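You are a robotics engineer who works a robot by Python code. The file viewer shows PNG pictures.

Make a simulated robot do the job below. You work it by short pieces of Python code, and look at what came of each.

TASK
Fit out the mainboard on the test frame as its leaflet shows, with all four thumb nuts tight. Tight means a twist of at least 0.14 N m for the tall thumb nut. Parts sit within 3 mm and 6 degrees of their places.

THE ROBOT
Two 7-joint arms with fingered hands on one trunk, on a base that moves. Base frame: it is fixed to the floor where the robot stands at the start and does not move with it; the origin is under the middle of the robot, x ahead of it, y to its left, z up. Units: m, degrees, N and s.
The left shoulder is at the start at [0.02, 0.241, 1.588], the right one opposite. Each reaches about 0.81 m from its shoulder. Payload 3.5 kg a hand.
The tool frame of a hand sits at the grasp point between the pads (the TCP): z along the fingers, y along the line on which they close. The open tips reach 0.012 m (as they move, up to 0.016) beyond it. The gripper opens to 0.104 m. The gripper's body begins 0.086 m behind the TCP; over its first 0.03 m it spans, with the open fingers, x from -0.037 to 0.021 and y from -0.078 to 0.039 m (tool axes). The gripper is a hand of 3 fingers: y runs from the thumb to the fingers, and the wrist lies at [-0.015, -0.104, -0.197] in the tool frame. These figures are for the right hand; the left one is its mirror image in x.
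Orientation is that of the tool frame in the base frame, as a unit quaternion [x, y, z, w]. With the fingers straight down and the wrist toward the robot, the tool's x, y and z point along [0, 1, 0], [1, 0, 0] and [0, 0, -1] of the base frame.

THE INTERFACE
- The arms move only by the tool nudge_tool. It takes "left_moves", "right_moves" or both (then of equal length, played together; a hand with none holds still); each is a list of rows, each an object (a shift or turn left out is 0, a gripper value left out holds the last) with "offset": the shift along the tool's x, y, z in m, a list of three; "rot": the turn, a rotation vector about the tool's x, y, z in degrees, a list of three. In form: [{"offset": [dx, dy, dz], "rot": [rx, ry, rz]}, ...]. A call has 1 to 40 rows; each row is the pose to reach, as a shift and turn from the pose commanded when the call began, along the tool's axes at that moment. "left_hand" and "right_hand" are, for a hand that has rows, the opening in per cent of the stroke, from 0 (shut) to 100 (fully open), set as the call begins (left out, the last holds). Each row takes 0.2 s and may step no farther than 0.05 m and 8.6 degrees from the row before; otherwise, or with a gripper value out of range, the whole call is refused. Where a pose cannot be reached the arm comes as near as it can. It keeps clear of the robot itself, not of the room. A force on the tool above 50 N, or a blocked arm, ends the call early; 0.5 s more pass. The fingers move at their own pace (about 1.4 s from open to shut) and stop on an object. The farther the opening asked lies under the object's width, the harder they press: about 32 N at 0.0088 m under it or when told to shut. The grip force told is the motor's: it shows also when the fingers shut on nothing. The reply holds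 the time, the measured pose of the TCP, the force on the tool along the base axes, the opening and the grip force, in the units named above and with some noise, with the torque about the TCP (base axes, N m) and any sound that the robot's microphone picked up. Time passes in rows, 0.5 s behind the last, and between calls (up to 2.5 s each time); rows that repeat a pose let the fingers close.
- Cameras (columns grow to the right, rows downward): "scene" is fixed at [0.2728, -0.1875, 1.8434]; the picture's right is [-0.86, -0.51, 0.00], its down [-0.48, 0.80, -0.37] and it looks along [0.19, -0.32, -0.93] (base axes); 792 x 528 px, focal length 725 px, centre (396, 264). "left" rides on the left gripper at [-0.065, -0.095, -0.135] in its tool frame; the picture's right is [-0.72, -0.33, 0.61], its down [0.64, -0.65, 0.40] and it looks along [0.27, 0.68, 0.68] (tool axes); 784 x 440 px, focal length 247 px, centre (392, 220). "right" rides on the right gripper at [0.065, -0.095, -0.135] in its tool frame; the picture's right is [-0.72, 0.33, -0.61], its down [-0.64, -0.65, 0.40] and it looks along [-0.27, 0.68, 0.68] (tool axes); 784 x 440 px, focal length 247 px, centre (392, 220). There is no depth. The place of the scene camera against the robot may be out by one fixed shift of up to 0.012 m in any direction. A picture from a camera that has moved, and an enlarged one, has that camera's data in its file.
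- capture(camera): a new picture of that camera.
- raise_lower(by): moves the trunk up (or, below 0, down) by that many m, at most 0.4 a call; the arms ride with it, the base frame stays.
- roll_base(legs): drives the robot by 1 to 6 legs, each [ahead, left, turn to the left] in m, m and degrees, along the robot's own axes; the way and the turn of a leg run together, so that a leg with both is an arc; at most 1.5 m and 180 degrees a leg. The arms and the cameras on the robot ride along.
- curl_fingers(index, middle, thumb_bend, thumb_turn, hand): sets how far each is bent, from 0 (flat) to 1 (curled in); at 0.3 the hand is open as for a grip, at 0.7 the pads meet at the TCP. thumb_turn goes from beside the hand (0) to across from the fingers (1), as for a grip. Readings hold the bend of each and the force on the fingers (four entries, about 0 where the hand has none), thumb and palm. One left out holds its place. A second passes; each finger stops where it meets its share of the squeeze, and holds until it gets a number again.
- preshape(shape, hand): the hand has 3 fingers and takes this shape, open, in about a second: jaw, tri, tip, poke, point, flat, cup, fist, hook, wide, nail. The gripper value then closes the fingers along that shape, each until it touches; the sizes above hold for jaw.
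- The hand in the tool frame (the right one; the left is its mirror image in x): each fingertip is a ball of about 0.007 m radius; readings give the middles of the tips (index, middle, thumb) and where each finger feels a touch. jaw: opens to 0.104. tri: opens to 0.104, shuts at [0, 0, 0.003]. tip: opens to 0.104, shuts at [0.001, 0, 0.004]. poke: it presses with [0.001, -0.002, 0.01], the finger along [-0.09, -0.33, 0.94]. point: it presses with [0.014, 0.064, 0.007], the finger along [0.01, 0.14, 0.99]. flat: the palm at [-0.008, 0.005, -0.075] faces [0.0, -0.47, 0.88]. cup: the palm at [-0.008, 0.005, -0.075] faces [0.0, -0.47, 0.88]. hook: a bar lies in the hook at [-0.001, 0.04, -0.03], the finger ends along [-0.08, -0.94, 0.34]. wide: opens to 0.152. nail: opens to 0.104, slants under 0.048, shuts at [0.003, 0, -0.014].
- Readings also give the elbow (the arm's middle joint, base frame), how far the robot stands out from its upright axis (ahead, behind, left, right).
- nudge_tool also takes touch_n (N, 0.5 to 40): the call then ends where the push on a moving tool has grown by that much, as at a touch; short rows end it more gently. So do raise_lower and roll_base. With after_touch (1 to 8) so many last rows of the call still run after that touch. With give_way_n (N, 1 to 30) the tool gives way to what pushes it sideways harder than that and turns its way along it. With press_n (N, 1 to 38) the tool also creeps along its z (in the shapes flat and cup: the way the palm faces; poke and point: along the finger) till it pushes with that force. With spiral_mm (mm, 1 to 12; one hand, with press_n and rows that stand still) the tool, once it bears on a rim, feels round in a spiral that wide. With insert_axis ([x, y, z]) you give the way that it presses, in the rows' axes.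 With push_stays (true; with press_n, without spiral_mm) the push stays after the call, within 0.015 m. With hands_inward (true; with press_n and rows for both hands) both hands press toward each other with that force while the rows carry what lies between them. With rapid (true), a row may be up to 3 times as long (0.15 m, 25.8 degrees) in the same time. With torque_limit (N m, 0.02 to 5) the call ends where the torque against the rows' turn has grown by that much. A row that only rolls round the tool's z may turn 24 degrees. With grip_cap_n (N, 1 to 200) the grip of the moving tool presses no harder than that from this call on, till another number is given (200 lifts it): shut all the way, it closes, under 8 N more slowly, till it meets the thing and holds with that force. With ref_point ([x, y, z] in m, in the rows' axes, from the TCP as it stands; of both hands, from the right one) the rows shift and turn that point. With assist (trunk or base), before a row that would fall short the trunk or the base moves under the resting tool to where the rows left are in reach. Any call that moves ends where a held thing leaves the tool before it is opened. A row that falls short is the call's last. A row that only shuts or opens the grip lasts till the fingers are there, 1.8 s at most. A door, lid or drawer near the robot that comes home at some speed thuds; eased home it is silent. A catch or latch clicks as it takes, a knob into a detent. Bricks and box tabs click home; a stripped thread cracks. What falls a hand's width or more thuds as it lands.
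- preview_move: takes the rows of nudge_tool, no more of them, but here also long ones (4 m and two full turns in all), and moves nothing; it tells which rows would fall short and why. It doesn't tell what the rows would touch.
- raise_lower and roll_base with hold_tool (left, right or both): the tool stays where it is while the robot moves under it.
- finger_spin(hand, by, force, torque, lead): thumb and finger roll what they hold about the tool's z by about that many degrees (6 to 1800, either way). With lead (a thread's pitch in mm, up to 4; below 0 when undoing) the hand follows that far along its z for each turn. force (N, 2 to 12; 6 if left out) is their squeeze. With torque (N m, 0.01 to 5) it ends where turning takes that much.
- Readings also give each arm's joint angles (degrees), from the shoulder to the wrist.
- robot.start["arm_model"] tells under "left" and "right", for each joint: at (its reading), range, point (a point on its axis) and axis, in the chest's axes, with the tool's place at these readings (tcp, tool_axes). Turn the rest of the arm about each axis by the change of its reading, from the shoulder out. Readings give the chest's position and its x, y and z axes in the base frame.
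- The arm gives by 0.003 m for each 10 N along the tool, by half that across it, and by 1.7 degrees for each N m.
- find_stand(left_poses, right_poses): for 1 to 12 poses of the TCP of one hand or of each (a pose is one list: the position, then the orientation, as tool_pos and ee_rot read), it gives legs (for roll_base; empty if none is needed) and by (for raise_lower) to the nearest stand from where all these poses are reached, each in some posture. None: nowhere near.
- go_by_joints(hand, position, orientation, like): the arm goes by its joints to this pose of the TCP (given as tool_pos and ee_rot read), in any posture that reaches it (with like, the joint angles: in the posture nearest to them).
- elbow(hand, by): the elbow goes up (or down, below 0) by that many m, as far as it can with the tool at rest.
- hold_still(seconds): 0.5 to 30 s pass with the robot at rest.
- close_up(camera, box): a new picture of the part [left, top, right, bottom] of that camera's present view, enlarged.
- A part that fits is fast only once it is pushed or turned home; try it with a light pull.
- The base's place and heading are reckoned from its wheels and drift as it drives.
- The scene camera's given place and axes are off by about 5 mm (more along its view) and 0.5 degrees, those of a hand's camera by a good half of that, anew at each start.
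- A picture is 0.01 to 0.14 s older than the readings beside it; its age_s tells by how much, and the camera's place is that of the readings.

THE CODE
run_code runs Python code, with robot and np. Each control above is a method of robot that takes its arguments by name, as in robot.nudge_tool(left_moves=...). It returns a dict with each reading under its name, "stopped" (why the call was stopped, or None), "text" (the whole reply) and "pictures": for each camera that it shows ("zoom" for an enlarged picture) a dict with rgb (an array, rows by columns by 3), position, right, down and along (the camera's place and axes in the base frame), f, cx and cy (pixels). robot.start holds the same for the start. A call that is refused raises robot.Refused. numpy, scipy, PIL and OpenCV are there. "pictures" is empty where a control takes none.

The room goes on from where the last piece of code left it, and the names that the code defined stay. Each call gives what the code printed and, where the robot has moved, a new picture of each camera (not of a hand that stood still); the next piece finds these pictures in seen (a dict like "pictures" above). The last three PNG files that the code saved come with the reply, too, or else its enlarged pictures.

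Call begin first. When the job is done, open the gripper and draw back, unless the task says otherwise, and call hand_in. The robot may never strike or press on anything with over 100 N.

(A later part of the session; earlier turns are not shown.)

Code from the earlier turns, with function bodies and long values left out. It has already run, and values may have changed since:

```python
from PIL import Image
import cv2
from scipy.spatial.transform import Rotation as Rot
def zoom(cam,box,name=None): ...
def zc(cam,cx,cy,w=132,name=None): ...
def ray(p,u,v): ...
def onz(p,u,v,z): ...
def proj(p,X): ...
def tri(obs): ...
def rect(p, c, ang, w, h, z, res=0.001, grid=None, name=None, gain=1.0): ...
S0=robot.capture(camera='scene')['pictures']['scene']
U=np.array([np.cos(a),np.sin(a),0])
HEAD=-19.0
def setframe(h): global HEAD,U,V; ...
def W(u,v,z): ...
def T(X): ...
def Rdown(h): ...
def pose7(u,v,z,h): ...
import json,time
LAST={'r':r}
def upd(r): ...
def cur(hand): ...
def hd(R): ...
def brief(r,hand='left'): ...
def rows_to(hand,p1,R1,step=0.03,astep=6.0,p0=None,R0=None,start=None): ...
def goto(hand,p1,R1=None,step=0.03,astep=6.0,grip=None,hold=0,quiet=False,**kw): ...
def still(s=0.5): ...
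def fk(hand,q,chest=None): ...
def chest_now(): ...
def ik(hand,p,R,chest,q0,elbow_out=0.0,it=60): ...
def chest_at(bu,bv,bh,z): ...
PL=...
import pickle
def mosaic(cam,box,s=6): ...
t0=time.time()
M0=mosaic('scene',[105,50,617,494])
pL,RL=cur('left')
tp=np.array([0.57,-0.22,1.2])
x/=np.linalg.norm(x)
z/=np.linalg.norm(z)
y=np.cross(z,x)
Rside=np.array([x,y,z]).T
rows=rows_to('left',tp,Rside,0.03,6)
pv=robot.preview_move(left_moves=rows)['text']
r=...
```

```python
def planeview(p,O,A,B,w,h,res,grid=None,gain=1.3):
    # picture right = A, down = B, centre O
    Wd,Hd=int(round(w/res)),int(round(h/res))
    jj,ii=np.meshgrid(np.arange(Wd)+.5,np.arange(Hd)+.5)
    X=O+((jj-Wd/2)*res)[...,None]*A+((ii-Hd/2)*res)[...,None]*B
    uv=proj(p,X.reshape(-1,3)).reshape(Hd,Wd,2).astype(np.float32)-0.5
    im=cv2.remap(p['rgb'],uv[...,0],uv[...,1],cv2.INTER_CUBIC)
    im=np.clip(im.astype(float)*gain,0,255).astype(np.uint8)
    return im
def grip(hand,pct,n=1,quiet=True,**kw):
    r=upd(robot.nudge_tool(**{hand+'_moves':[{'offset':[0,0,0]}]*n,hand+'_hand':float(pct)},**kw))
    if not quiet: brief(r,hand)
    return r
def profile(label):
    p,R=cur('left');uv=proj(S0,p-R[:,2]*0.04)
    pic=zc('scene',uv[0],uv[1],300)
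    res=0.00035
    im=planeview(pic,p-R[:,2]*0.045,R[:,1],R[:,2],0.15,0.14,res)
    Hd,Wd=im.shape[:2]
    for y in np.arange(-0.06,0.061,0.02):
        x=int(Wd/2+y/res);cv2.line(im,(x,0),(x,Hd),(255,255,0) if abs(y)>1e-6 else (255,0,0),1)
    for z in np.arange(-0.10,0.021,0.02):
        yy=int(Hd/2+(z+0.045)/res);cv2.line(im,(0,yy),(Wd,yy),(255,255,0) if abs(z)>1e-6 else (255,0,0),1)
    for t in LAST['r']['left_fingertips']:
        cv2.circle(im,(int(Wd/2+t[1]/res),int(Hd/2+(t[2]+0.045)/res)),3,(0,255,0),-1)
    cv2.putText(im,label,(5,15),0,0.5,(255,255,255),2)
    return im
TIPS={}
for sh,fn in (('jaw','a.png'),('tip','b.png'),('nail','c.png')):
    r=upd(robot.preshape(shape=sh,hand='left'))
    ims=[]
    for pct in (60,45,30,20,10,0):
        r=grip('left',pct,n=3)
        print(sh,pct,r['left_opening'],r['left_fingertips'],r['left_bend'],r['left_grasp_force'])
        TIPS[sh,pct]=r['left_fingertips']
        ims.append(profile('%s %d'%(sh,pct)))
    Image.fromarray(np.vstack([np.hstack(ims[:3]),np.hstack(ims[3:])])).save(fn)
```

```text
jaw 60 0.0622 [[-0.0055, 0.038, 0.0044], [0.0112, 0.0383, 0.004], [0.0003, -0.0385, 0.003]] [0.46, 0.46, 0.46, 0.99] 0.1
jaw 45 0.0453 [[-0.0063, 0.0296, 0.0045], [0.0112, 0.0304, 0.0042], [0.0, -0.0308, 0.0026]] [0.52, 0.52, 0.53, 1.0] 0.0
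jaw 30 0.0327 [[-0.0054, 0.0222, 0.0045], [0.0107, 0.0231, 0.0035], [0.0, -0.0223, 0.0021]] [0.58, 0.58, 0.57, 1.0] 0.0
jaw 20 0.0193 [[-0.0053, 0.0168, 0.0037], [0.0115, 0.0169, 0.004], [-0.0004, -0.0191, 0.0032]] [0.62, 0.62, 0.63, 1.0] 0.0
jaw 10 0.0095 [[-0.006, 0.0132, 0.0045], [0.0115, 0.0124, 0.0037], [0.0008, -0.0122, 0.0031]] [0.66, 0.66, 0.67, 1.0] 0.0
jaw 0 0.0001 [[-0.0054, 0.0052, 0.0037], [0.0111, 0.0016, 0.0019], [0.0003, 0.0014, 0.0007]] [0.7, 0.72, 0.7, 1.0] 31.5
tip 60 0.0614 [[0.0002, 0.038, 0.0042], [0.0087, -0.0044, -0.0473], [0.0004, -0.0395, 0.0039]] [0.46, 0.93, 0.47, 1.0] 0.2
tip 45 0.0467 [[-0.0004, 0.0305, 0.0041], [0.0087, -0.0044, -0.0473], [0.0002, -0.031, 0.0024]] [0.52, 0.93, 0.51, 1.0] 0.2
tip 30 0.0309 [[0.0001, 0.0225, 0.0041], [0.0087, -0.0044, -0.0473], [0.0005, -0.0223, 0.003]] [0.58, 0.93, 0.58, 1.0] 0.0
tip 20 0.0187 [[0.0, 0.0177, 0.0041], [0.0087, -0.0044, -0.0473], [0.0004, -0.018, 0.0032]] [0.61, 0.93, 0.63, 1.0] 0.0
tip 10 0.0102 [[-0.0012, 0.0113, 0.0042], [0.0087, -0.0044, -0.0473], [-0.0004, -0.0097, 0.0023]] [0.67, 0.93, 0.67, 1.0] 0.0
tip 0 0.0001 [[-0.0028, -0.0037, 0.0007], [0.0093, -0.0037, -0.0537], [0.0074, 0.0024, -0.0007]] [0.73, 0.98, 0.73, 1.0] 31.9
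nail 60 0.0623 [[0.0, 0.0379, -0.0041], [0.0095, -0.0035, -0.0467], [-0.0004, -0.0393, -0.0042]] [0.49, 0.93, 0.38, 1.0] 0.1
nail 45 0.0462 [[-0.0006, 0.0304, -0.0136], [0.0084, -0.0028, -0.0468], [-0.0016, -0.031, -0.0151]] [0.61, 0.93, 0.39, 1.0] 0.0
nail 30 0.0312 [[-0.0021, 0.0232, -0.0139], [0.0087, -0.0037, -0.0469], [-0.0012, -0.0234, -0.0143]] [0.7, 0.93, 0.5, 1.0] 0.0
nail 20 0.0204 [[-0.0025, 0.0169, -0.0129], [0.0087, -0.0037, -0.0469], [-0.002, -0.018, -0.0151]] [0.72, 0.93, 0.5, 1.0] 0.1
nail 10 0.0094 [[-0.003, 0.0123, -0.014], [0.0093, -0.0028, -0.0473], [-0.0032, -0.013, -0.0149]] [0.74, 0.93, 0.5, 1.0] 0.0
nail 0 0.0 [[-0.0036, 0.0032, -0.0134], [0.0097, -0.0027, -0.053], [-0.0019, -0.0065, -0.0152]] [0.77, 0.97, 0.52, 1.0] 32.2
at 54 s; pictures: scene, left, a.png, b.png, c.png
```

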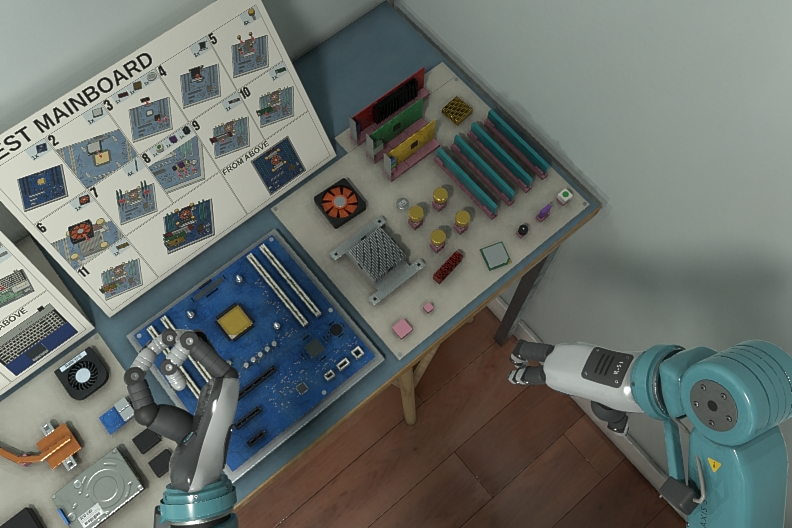

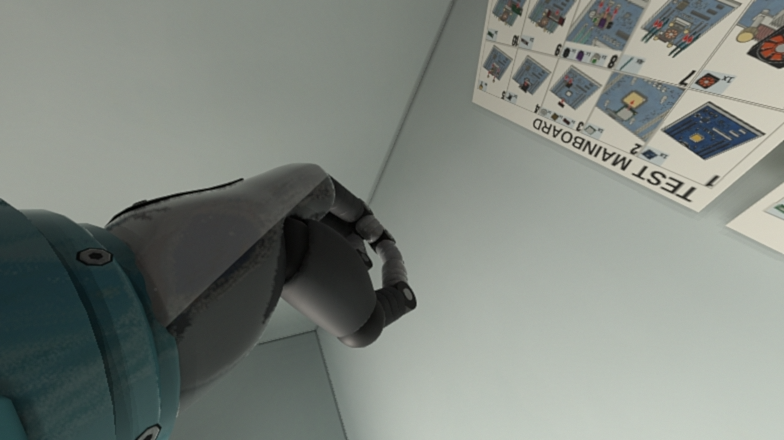

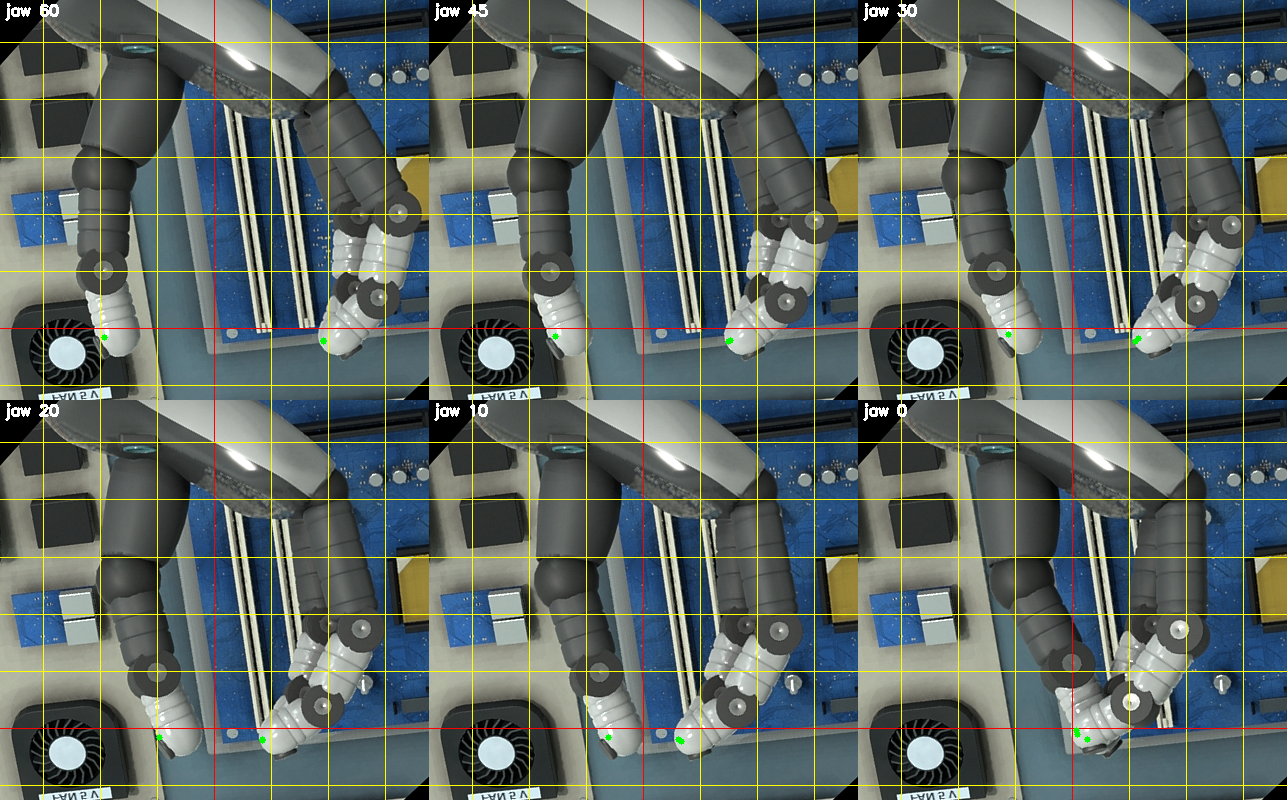

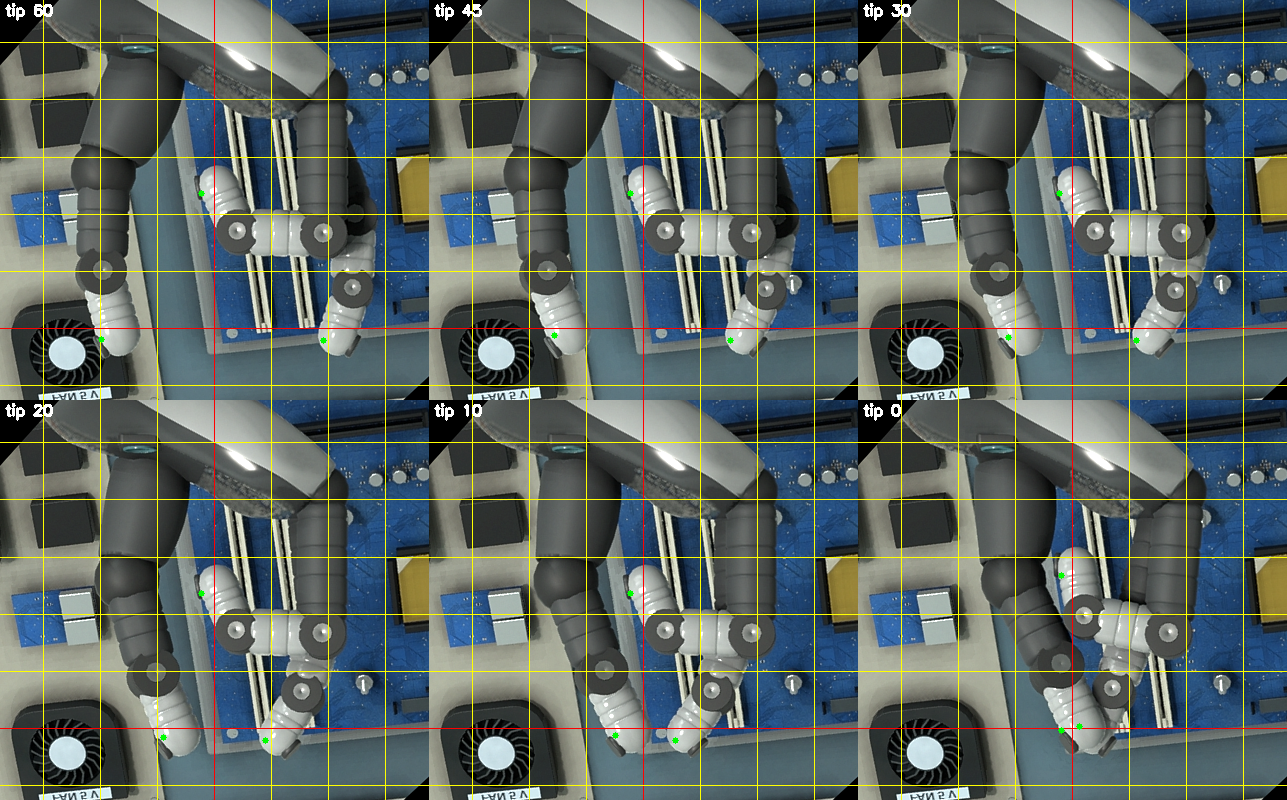

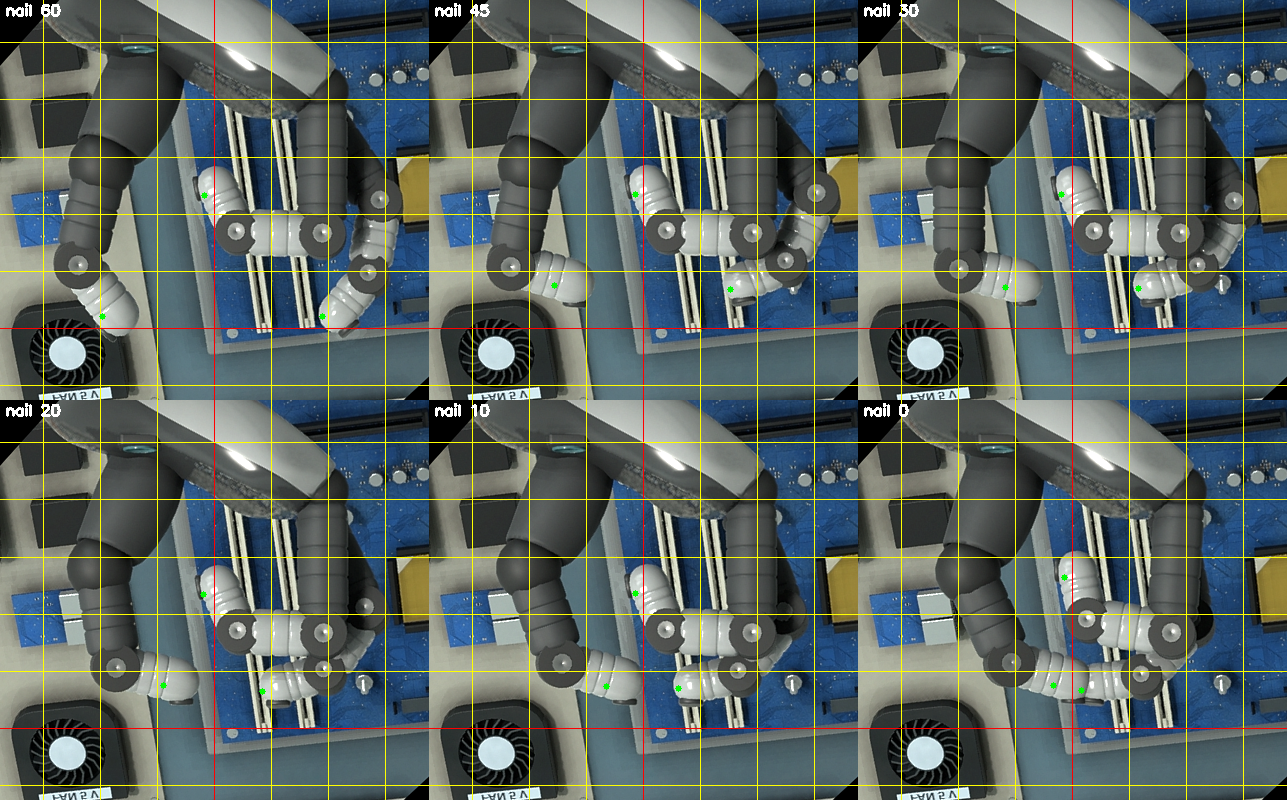

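```python
r=upd(robot.preshape(shape='jaw',hand='left'))
r=goto('left',[0.48,0.0,1.15],Rdown(-20),grip=100);print(r['left_joint angles'])
best=[]
keys=['cpu','cpuP','red','redP','gold','goldP','d4','d1P','but','butP','nut','card']
for bv in (-0.28,-0.31,-0.34):
  for bh in (-20,-27,-34):
    for z in (1.2,1.27):
        ch=chest_at(0.23,bv,bh,z);out=[]
        for k in ('gold','d4','card','d1P','butP','redP'):
            u,v,zz,h=PL[k]
            q,e,ea,pts=ik('left',W(u,v,zz),Rdown(h),ch,[40,30,-50,80,0,-60,40],it=40)
            out.append('%s j2 %d j4 %d j6 %d e%d'%(k,q[1],q[3],q[5],e*1000))
        print(bv,bh,z,' | '.join(out))
for q in ([0,8,0,15,0,0,0],[-5,8,0,20,-90,0,0],[-5,8,0,20,90,0,0],[-5,8,0,20,-90,0,90],[-5,8,0,20,-90,20,150]):
    P,RT,pts,_=fk('right',q);print(q,P,'cam',P+RT@np.array([0.065,-0.095,-0.135]),'wrist',pts[5],'y',RT[:,1],'z',RT[:,2])
```

```text
L t59 uvz [0.4531 0.156  1.15  ] hd -19.82 zax [ 0.08 -0.08] F [ 0.3 -0.9 -0.9] Tq [-0.01  0.01 -0.01] op 0.097 gf 0.0 | stop: None ["left joints allow a turn about the tool's z of: [100.0, -70.0]", 'stops so far: 1']
[48.8, 13.2, -50.0, 98.7, 35.7, -81.9, 18.8]
-0.28 -20 1.2 gold j2 -17 j4 23 j6 -54 e21 | d4 j2 -18 j4 47 j6 -62 e0 | card j2 -13 j4 44 j6 -78 e0 | d1P j2 91 j4 101 j6 -50 e0 | butP j2 69 j4 139 j6 -47 e0 | redP j2 57 j4 121 j6 -78 e0
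-0.28 -20 1.27 gold j2 -15 j4 19 j6 -44 e67 | d4 j2 -21 j4 13 j6 -46 e93 | card j2 -21 j4 5 j6 -52 e42 | d1P j2 60 j4 90 j6 -71 e0 | butP j2 64 j4 126 j6 -38 e0 | redP j2 51 j4 109 j6 -68 e0
-0.28 -27 1.2 gold j2 -12 j4 26 j6 -58 e0 | d4 j2 -6 j4 62 j6 -65 e0 | card j2 -2 j4 60 j6 -87 e0 | d1P j2 102 j4 104 j6 -47 e0 | butP j2 81 j4 142 j6 -37 e18 | redP j2 76 j4 126 j6 -69 e0
-0.28 -27 1.27 gold j2 -11 j4 19 j6 -46 e36 | d4 j2 -13 j4 40 j6 -53 e0 | card j2 -6 j4 39 j6 -70 e0 | d1P j2 91 j4 94 j6 -39 e0 | butP j2 72 j4 130 j6 -31 e0 | redP j2 62 j4 114 j6 -65 e0
-0.28 -34 1.2 gold j2 3 j4 50 j6 -62 e0 | d4 j2 4 j4 73 j6 -66 e0 | card j2 7 j4 73 j6 -93 e0 | d1P j2 114 j4 106 j6 37 e0 | butP j2 93 j4 142 j6 -27 e50 | redP j2 94 j4 130 j6 -59 e0
-0.28 -34 1.27 gold j2 -7 j4 16 j6 -48 e6 | d4 j2 0 j4 57 j6 -55 e0 | card j2 4 j4 57 j6 -78 e0 | d1P j2 101 j4 96 j6 34 e0 | butP j2 80 j4 134 j6 -25 e0 | redP j2 79 j4 118 j6 -58 e0
-0.31 -20 1.2 gold j2 -20 j4 11 j6 -54 e1 | d4 j2 -11 j4 60 j6 -66 e0 | card j2 -7 j4 57 j6 -83 e0 | d1P j2 93 j4 97 j6 -52 e0 | butP j2 77 j4 140 j6 -41 e0 | redP j2 66 j4 121 j6 -71 e0
-0.31 -20 1.27 gold j2 -14 j4 21 j6 -46 e43 | d4 j2 -17 j4 37 j6 -54 e0 | card j2 -12 j4 33 j6 -65 e0 | d1P j2 64 j4 86 j6 -69 e0 | butP j2 69 j4 127 j6 -34 e0 | redP j2 57 j4 109 j6 -63 e0
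-0.31 -27 1.2 gold j2 -3 j4 45 j6 -63 e0 | d4 j2 0 j4 72 j6 -67 e0 | card j2 2 j4 70 j6 -90 e0 | d1P j2 103 j4 100 j6 -51 e0 | butP j2 89 j4 142 j6 -29 e19 | redP j2 87 j4 126 j6 -59 e0
-0.31 -27 1.27 gold j2 -11 j4 19 j6 -49 e15 | d4 j2 -4 j4 55 j6 -56 e0 | card j2 0 j4 53 j6 -75 e0 | d1P j2 92 j4 90 j6 -42 e0 | butP j2 78 j4 131 j6 -25 e0 | redP j2 70 j4 114 j6 -58 e0
-0.31 -34 1.2 gold j2 10 j4 61 j6 -64 e0 | d4 j2 10 j4 82 j6 -67 e0 | card j2 11 j4 81 j6 -95 e0 | d1P j2 114 j4 101 j6 42 e0 | butP j2 100 j4 142 j6 -18 e47 | redP j2 99 j4 130 j6 -52 e0
-0.31 -34 1.27 gold j2 0 j4 35 j6 -54 e0 | d4 j2 6 j4 67 j6 -57 e0 | card j2 9 j4 66 j6 -81 e0 | d1P j2 101 j4 92 j6 38 e0 | butP j2 86 j4 134 j6 -18 e0 | redP j2 86 j4 118 j6 -51 e0
-0.34 -20 1.2 gold j2 -10 j4 38 j6 -63 e0 | d4 j2 -4 j4 70 j6 -68 e0 | card j2 -2 j4 66 j6 -87 e0 | d1P j2 94 j4 93 j6 -55 e0 | butP j2 85 j4 140 j6 -34 e0 | redP j2 76 j4 121 j6 -62 e0
-0.34 -20 1.27 gold j2 -18 j4 4 j6 -46 e23 | d4 j2 -9 j4 52 j6 -57 e0 | card j2 -5 j4 48 j6 -71 e0 | d1P j2 71 j4 82 j6 -66 e0 | butP j2 75 j4 127 j6 -30 e0 | redP j2 63 j4 108 j6 -57 e0
-0.34 -27 1.2 gold j2 3 j4 56 j6 -65 e0 | d4 j2 6 j4 80 j6 -68 e0 | card j2 7 j4 78 j6 -92 e0 | d1P j2 105 j4 95 j6 -56 e0 | butP j2 97 j4 142 j6 -20 e14 | redP j2 93 j4 125 j6 -52 e0
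-0.34 -27 1.27 gold j2 -7 j4 24 j6 -53 e0 | d4 j2 2 j4 65 j6 -58 e0 | card j2 4 j4 63 j6 -78 e0 | d1P j2 93 j4 85 j6 -46 e0 | butP j2 84 j4 130 j6 -19 e0 | redP j2 79 j4 113 j6 -50 e0
-0.34 -34 1.2 gold j2 16 j4 69 j6 -65 e0 | d4 j2 16 j4 90 j6 -68 e0 | card j2 16 j4 87 j6 -97 e0 | d1P j2 114 j4 96 j6 47 e0 | butP j2 106 j4 142 j6 -10 e35 | redP j2 103 j4 128 j6 -46 e0
-0.34 -34 1.27 gold j2 8 j4 49 j6 -56 e0 | d4 j2 13 j4 76 j6 -57 e0 | card j2 14 j4 74 j6 -83 e0 | d1P j2 101 j4 87 j6 43 e0 | butP j2 91 j4 133 j6 -12 e0 | redP j2 91 j4 116 j6 -45 e0
[0, 8, 0, 15, 0, 0, 0] [ 0.116  -0.3369 -0.7943] cam [ 0.0785 -0.2501 -0.6442] wrist [ 0.093  -0.321  -0.5724] y [ 0.9272 -0.0522 -0.371 ] z [-0.3746 -0.1289 -0.9182]
[-5, 8, 0, 20, -90, 0, 0] [ 0.1101 -0.3847 -0.7836] cam [ 0.0045 -0.3609 -0.6431] wrist [ 0.0672 -0.3203 -0.5738] y [ 0.1467  0.7121 -0.6866] z [ 0.2145 -0.7005 -0.6807]
[-5, 8, 0, 20, 90, 0, 0] [ 0.1385 -0.3135 -0.7857] cam [ 0.1585 -0.2941 -0.6105] wrist [ 0.067  -0.3203 -0.5738] y [ 0.1659 -0.8696 -0.4651] z [ 0.2002  0.4915 -0.8475]
[-5, 8, 0, 20, -90, 0, 90] [ 0.0901 -0.3358 -0.7958] cam [ 0.0517 -0.2497 -0.6455] wrist [ 0.0672 -0.3203 -0.5738] y [ 0.9274 -0.0408 -0.3717] z [-0.3738 -0.133  -0.9179]
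[-5, 8, 0, 20, -90, 20, 150] [ 0.1118 -0.2359 -0.7761] cam [ 0.1264 -0.2415 -0.5993] wrist [ 0.0672 -0.3203 -0.5738] y [ 0.5992 -0.5257 -0.6038] z [-0.1511  0.6664 -0.7301]
at 59 s; pictures: scene, left
```

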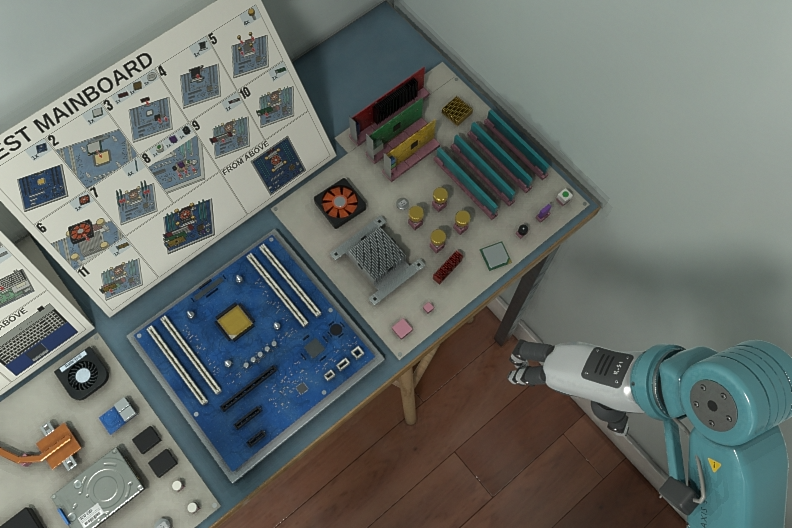

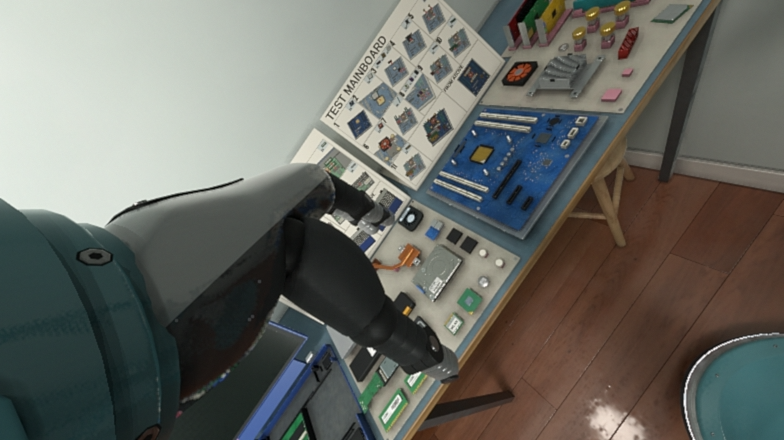

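```python
r=goto('left',[0.50,0.1,1.22],Rdown(0))
qh=[-5,4,0,22,-90,0,90]
P,RT,pts,_=fk('right',qh,chest_now());print(P,pts[3],pts[5])
try:
    r=upd(robot.go_by_joints(hand='right',position=list(map(float,P)),orientation=list(map(float,Rot.from_matrix(RT).as_quat())),like=qh));print(r['text'])
except robot.Refused as e: print('refused',e)
```

```text
L t63 uvz [0.4415 0.259  1.2198] hd 0.04 zax [ 0.05 -0.32] F [-0.1 -0.   0.2] Tq [-0.02 -0.01 -0.02] op 0.097 gf 0.1 | stop: None ["left joints allow a turn about the tool's z of: [130.0, -150.0]", 'stops so far: 1']
[ 0.1001 -0.2802  0.6268] [ 0.0243 -0.2612  1.1238] [ 0.0734 -0.28    0.8489]
time: 66.9
left_tool_pos: [0.5014, 0.1007, 1.2199]
left_ee_rot: [0.814, 0.581, 0.0, 0.0]
left_ft_force: [-1.1, 0.6, 0.1]
left_torque: [0.02, 0.02, -0.01]
left_opening: 0.097
left_grasp_force: 0.1
left_shape: jaw
left_bend: [0.31, 0.3, 0.34, 0.97]
left_finger forces: [0.0, 0.0, 0.1, 0.1, 0.0, 0.0]
left_fingertips: [[-0.0056, 0.0565, 0.0034], [0.0103, 0.0586, 0.0044], [-0.0007, -0.0596, 0.0007]]
left_joint angles: [53.0, 22.1, -41.0, 106.9, 36.2, -95.6, 31.4]
left_elbow: [0.2663, 0.3331, 1.2652]
right_tool_pos: [0.0986, -0.2796, 0.6272]
right_ee_rot: [0.696, 0.693, -0.154, -0.105]
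right_ft_force: [0.5, 0.0, -0.7]
right_torque: [-0.02, -0.02, -0.01]
right_opening: 0.1037
right_grasp_force: 0.1
right_shape: jaw
right_bend: [0.3, 0.3, 0.3, 0.97]
right_finger forces: [0.0, 0.0, 0.1, 0.0, 0.1, 0.1]
right_fingertips: [[0.006, 0.0581, 0.0022], [-0.0106, 0.0589, 0.0035], [0.0001, -0.0599, 0.0021]]
right_joint angles: [-5.4, 7.7, -18.5, 24.3, -61.9, -4.1, 80.3]
right_elbow: [0.0233, -0.2705, 1.1256]
trunk travel left (down, up): [-0.519, 0.235]
robot x, y, heading: [0.0024, 0.0014, 0.3]
stands out: [0.579, 0.24, 0.407, 0.334]
chest position: [0.0072, 0.0004, 1.4266]
chest axes: [[0.9998, 0.0, -0.0179], [0.0, 1.0, -0.0001], [0.0179, 0.0001, 0.9998]]
stops so far: 1
at 67 s; pictures: scene, right, left
```

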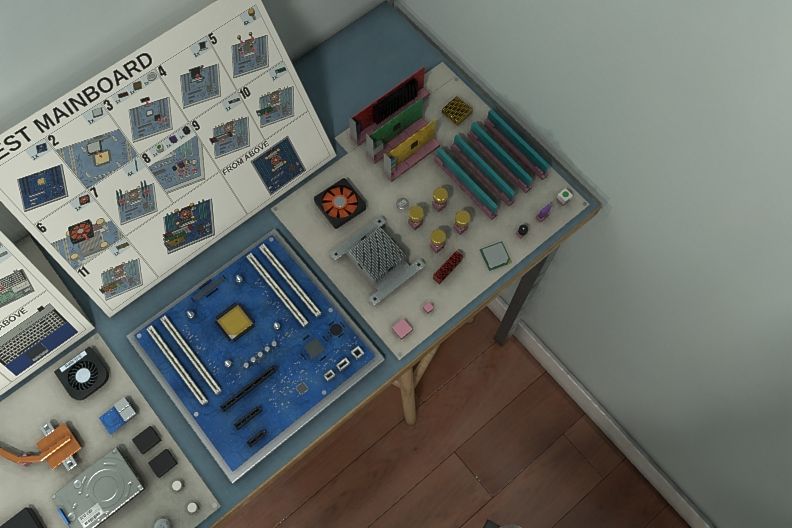

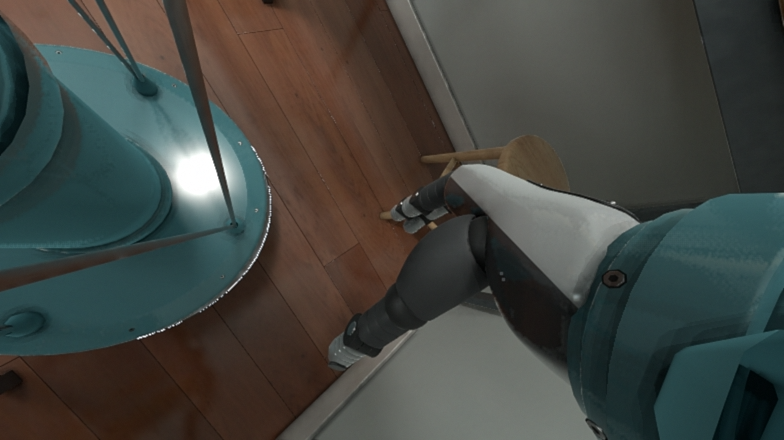

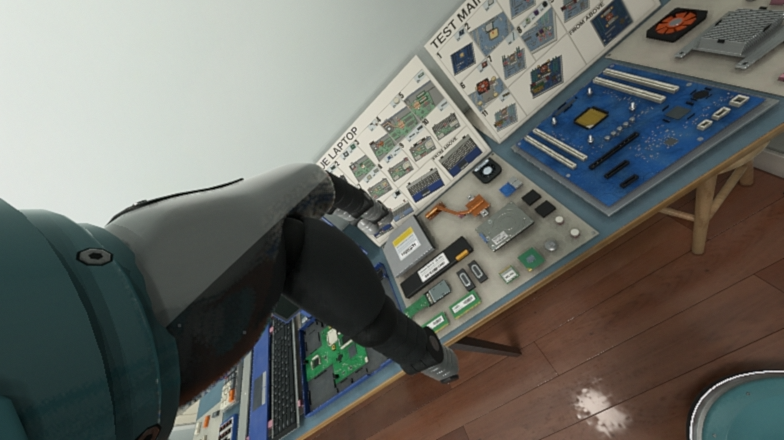

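```python
p,R=cur('right')
r=goto('right',p+np.array([-0.17,0.0,0.0]),Rot.from_euler('y',15,degrees=True).as_matrix()@R)
r=upd(robot.preshape(shape='fist',hand='right'))
r=upd(robot.raise_lower(by=-0.15));print(r['stopped'],r['chest position'],r['right_tool_pos'],r['right_elbow'],r['right_joint angles'],r['stands out'],r['left_tool_pos'])
def drive_to(u,v,h,frac=1.0,**kw):
    x,y,th=LAST['r']['robot x, y, heading'];t=W(u,v,0)[:2]-np.array([x,y]);H=HEAD+h
    a=np.radians(H);c,s=np.cos(a),np.sin(a)
    legs=[]
    if abs(H-th)>0.5: legs.append([0,0,float(H-th)])
    else: a=np.radians(th);c,s=np.cos(a),np.sin(a)
    if np.linalg.norm(t)>0.003: legs.append([float(frac*(c*t[0]+s*t[1])),float(frac*(-s*t[0]+c*t[1])),0])
    r=upd(robot.roll_base(legs=legs,**kw));x,y,th=r['robot x, y, heading']
    print('base',T(np.array([x,y,0])),th-HEAD,r['stopped'],r['stands out'],[t for t in r['text'].split('\n') if not t.startswith(('time','left_','right_','trunk travel','robot x','stands out','chest','at '))])
    return r
if not r['stopped']: r=drive_to(0.16,-0.21,-27)
```

```text
R t71 uvz [ 0.0254 -0.2875  0.6275] hd 17.72 zax [-30.37 -14.69] F [-0.8 -0.3  0.6] Tq [0.01 0.01 0.02] op 0.1037 gf 0.2 | stop: None ["right joints allow a turn about the tool's z of: [20.0, -10.0]", 'stops so far: 1']
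None [0.0283, 0.0004, 1.2742] [-0.0708, -0.2786, 0.4782] [0.0041, -0.2612, 0.9756] [-8.9, 1.2, 28.7, 11.5, -63.9, 5.2, 34.8] [0.58, 0.24, 0.394, 0.333] [0.5016, 0.0987, 1.0708]
base [ 0.1688 -0.2134  0.    ] -26.200000000000003 None [0.58, 0.24, 0.394, 0.334] ['stops so far: 1']
at 79 s; pictures: scene, right, left
```

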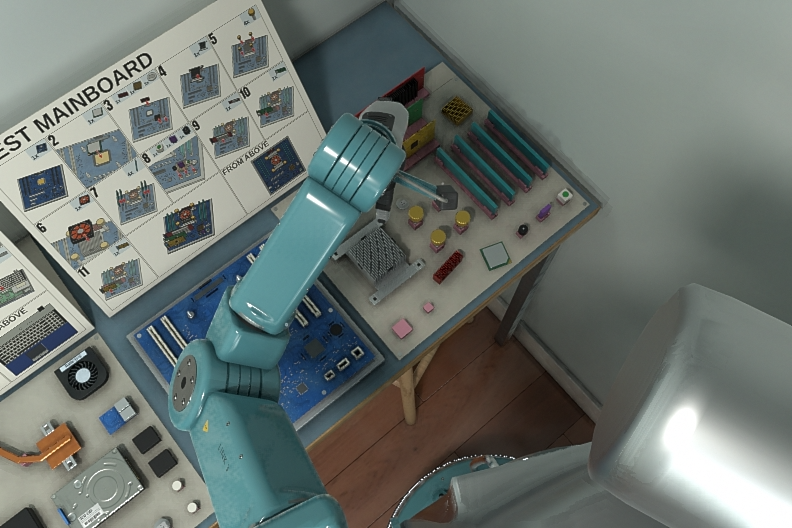

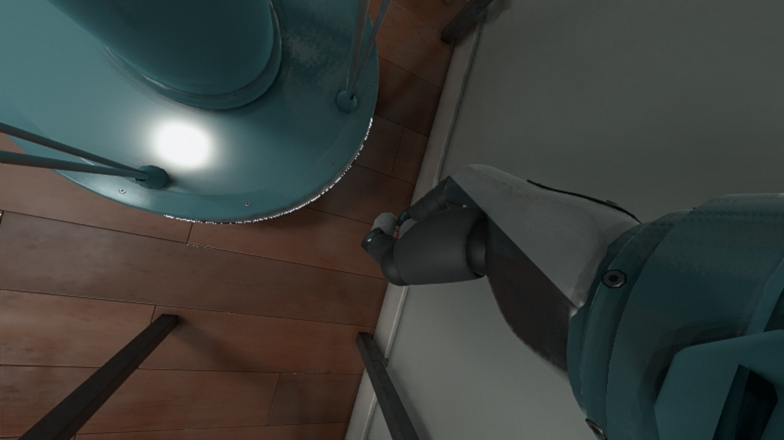

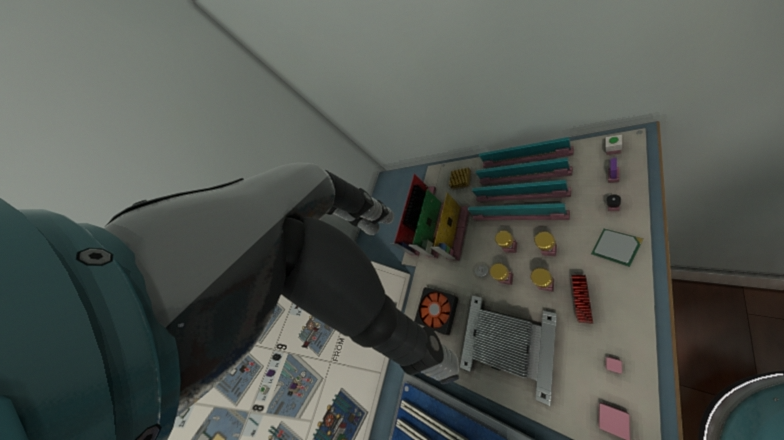

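```python
Rr=seen['right'];L=seen['left']
for uv in [(165,318),(365,337),(412,200),(445,70),(350,425),(448,40)]:
    print(uv,T(onz(Rr,*uv,0.0)))
for uv in [(445,170),(475,50),(372,420)]:
    print('top of baseboard',uv,T(onz(Rr,*uv,0.09)))
for uv in [(384,170),(658,122),(520,145)]:
    print('table right edge',T(onz(L,*uv,0.82)))
print(T(np.array(r['right_elbow'])),T(np.array(r['right_tool_pos'])))
print('wall corner',T(tri([(L,300,95),(S0,390,0)])[0]))
```

```text
(165, 318) [-0.3208 -0.176   0.    ]
(365, 337) [-0.321  -0.6321  0.    ]
(412, 200) [ 0.0849 -0.6536  0.    ]
(445, 70) [ 0.4612 -0.6397  0.    ]
(350, 425) [-0.5788 -0.6633  0.    ]
(448, 40) [ 0.54   -0.6231  0.    ]
top of baseboard (445, 170) [ 0.1733 -0.6775  0.09  ]
top of baseboard (475, 50) [ 0.4821 -0.6643  0.09  ]
top of baseboard (372, 420) [-0.4843 -0.6761  0.09  ]
table right edge [ 1.0167 -0.6367  0.82  ]
table right edge [ 0.5096 -0.6364  0.82  ]
table right edge [ 0.6785 -0.6391  0.82  ]
[ 0.0575 -0.4487  0.9754] [-0.0184 -0.4318  0.4773]
wall corner [ 0.7981 -0.4881  1.1425]
at 79 s; pictures: none, as the robot has not moved
```

```python
r=drive_to(0.235,-0.29,-26.2,touch_n=10)
print(T(np.array(r['right_elbow'])),T(np.array(r['right_tool_pos'])));brief(r)
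```

```text
base [ 0.2316 -0.29    0.    ] -26.200000000000003 None [0.579, 0.24, 0.394, 0.334] ['stops so far: 1']
[ 0.1227 -0.5269  0.9737] [ 0.0474 -0.5084  0.4783]
L t84 uvz [ 0.7276 -0.4206  1.0712] hd -45.12 zax [0. 0.] F [-0.4 -0.1  0.1] Tq [0.   0.02 0.01] op 0.097 gf 0.0 | stop: None ['stops so far: 1']
at 84 s; pictures: scene, right, left
```

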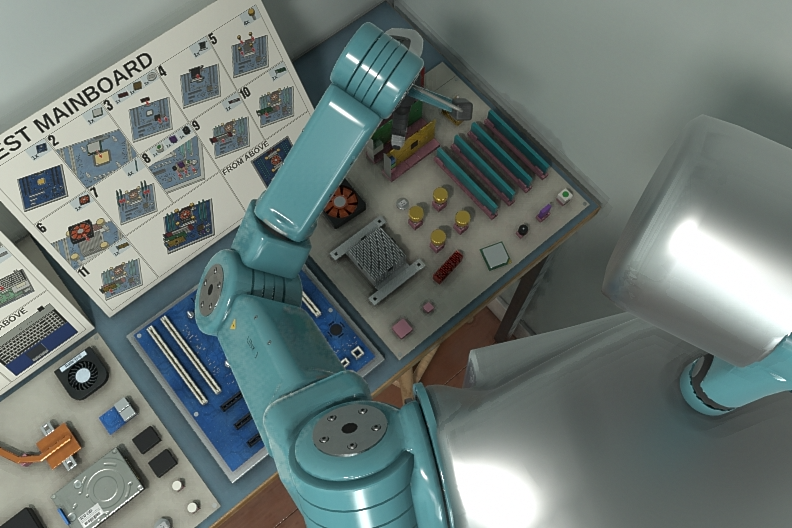

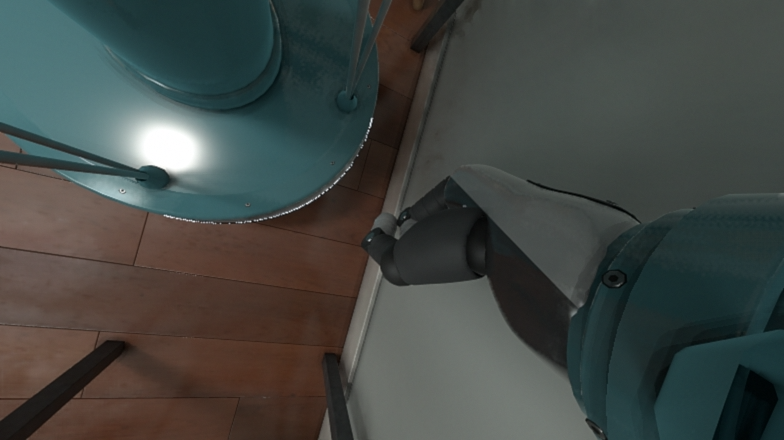

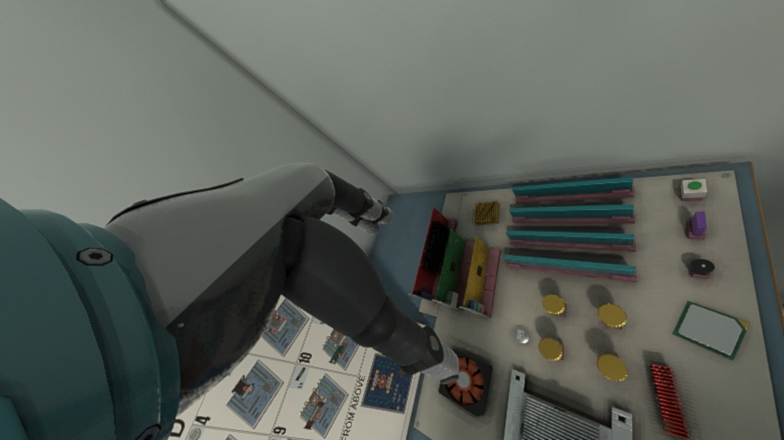

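```python
def go(u,v,z,h=None,R=None,hand='left',check=True,**kw):
    p0,R0=cur(hand)
    if R is None: R=R0 if h is None else Rdown(h)
    if check:
        rows=rows_to(hand,W(u,v,z),R,kw.get('step',0.03),kw.get('astep',6.0))
        pv=robot.preview_move(**{hand+'_moves':rows})['text']
        if 'fall short' in pv: raise RuntimeError(pv)
    return goto(hand,W(u,v,z),R,**kw)
r=go(0.68,-0.13,1.0,-60);print(r['left_joint angles'],T(np.array(r['left_elbow'])))
r=go(0.70,-0.09,0.93,-90);print(r['left_joint angles'],T(np.array(r['left_elbow'])))
```

```text
L t89 uvz [ 0.6786 -0.1295  0.9999] hd -59.98 zax [-0.21 -0.1 ] F [-0.2 -0.6  0. ] Tq [-0.01  0.02  0.03] op 0.097 gf 0.0 | stop: None ["left joints allow a turn about the tool's z of: [200.0, -20.0]", 'stops so far: 1']
[-20.2, 52.4, 28.0, 134.8, 70.8, -75.3, -10.8] [0.4487 0.1474 1.104 ]
L t91 uvz [ 0.702  -0.0908  0.9287] hd -90.00 zax [-0.09 -0.13] F [ 0.5 -0.3  0. ] Tq [ 0.02 -0.02 -0.02] op 0.097 gf 0.0 | stop: None ["left joints allow a turn about the tool's z of: [160.0, -160.0]", 'stops so far: 1']
[-14.9, 56.4, 17.2, 109.7, 89.9, -75.3, -59.1] [0.4717 0.1479 1.1146]
at 91 s; pictures: scene, left
```

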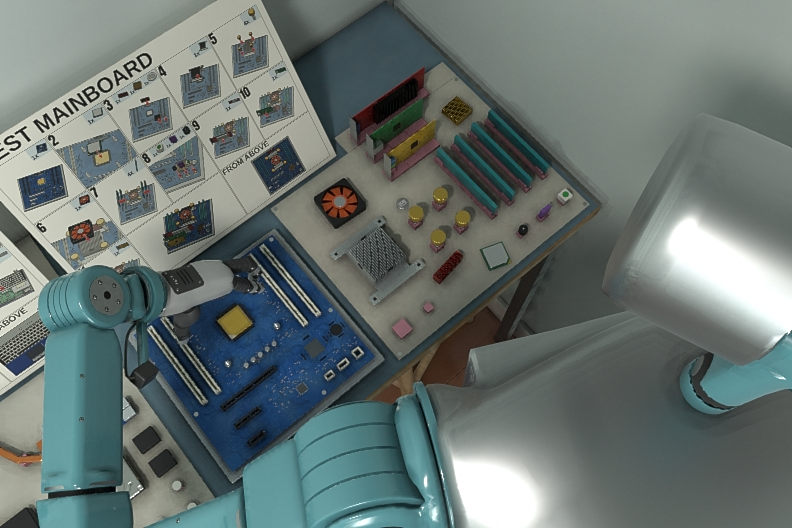

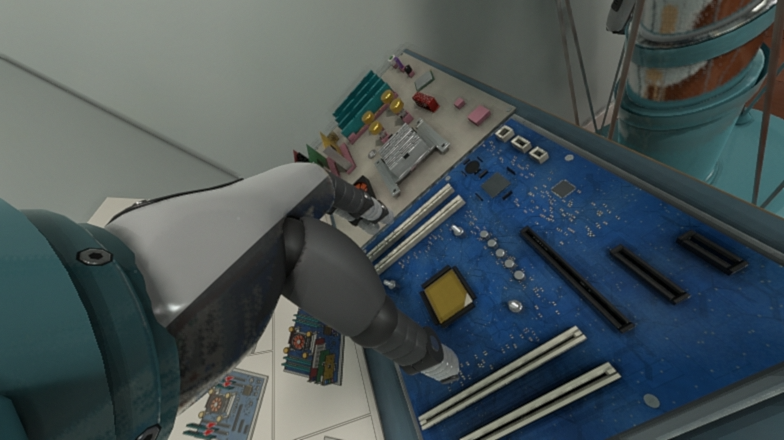

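```python
VIEWS=[]
def snapview(box=(330,40,784,440),s=3):
    r=still(0.5);m=mosaic('left',box,s);m['tool']=cur('left');m['q']=r['left_joint angles'];return m
VIEWS.append(snapview())
def tilt(R,ax,deg): return Rot.from_rotvec(np.radians(deg)*np.asarray(ax,float)).as_matrix()@R
for (u,v,z,R) in [(0.70,-0.13,0.89,Rdown(-90)),(0.74,-0.14,0.96,Rdown(-110)),(0.73,-0.10,0.92,Rdown(-45)),(0.74,-0.06,0.92,Rdown(0)),(0.71,-0.10,0.92,tilt(Rdown(-60),U,-15)),(0.64,-0.17,0.90,Rdown(-90))]:
    try:
        r=go(u,v,z,R=R);print(r['left_joint angles'],T(np.array(r['left_elbow'])))
        VIEWS.append(snapview())
    except RuntimeError as e: print(e)
print(len(VIEWS))
ims=[rect(m,W(0.67,-0.10,0),HEAD,0.30,0.30,0.838,0.0008,None,None,1.4) for m in VIEWS]+[rect(M0,W(0.67,-0.10,0),HEAD,0.30,0.30,0.838,0.0008,None,None,1.4)]
while len(ims)<8: ims.append(ims[0]*0)
Image.fromarray(np.vstack([np.hstack(ims[:4]),np.hstack(ims[4:8])])).save('a.png')
```

```text
L t95 uvz [ 0.7005 -0.1287  0.8901] hd -90.34 zax [ 0.24 -0.08] F [-0.4  0.7  0.2] Tq [0.03 0.01 0.01] op 0.097 gf 0.1 | stop: None ["left joints allow a turn about the tool's z of: [160.0, -150.0]", 'stops so far: 1']
[-7.7, 52.8, 5.0, 108.0, 83.2, -70.8, -57.6] [0.4791 0.127  1.093 ]
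L t97 uvz [ 0.741  -0.1406  0.9614] hd -109.90 zax [0.12 0.11] F [ 0.3 -0.2 -0.9] Tq [ 0.06  0.   -0.04] op 0.097 gf 0.2 | stop: None ["left joints allow a turn about the tool's z of: [130.0, -130.0]", 'stops so far: 1']
[18.8, 55.9, -7.3, 97.4, 92.9, -90.1, -69.5] [0.5553 0.0984 1.114 ]
L t101 uvz [ 0.7287 -0.1007  0.9199] hd -44.65 zax [-0.16  0.04] F [ 0.8  0.6 -0.3] Tq [ 0.03 -0.01  0.01] op 0.097 gf 0.1 | stop: None ["left joints allow a turn about the tool's z of: [190.0, -130.0]", 'stops so far: 1']
[-19.3, 46.3, 19.7, 122.1, 55.7, -65.1, -8.1] [0.4322 0.1297 1.0806]
L t104 uvz [ 0.7388 -0.0607  0.9189] hd -0.22 zax [ 0.08 -0.48] F [ 0.5 -0.3  0.1] Tq [ 0.02 -0.02  0.01] op 0.097 gf 0.1 | stop: None ["left joints allow a turn about the tool's z of: [230.0, -230.0]", 'stops so far: 1']
[-15.7, 31.4, 20.7, 129.2, 20.5, -80.6, 29.7] [0.4023 0.0847 1.0288]
L t108 uvz [ 0.7114 -0.0984  0.9208] hd -58.82 zax [  0.23 -14.65] F [1.  0.  0.2] Tq [0.01 0.01 0.02] op 0.097 gf 0.1 | stop: None ["left joints allow a turn about the tool's z of: [170.0, -120.0]", 'stops so far: 1']
[-27.0, 46.2, 26.6, 112.4, 89.0, -56.6, -42.4] [0.4086 0.1476 1.0918]
L t111 uvz [ 0.6393 -0.1693  0.8997] hd -89.89 zax [-0.25  0.07] F [ 0.   0.2 -1.1] Tq [ 0.03 -0.02  0.  ] op 0.097 gf 0.0 | stop: None ["left joints allow a turn about the tool's z of: [190.0, -120.0]", 'stops so far: 1']
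[-14.5, 55.6, 1.6, 123.4, 76.5, -63.8, -42.8] [0.4675 0.1396 1.1065]
7
at 112 s; pictures: scene, left, a.png
```

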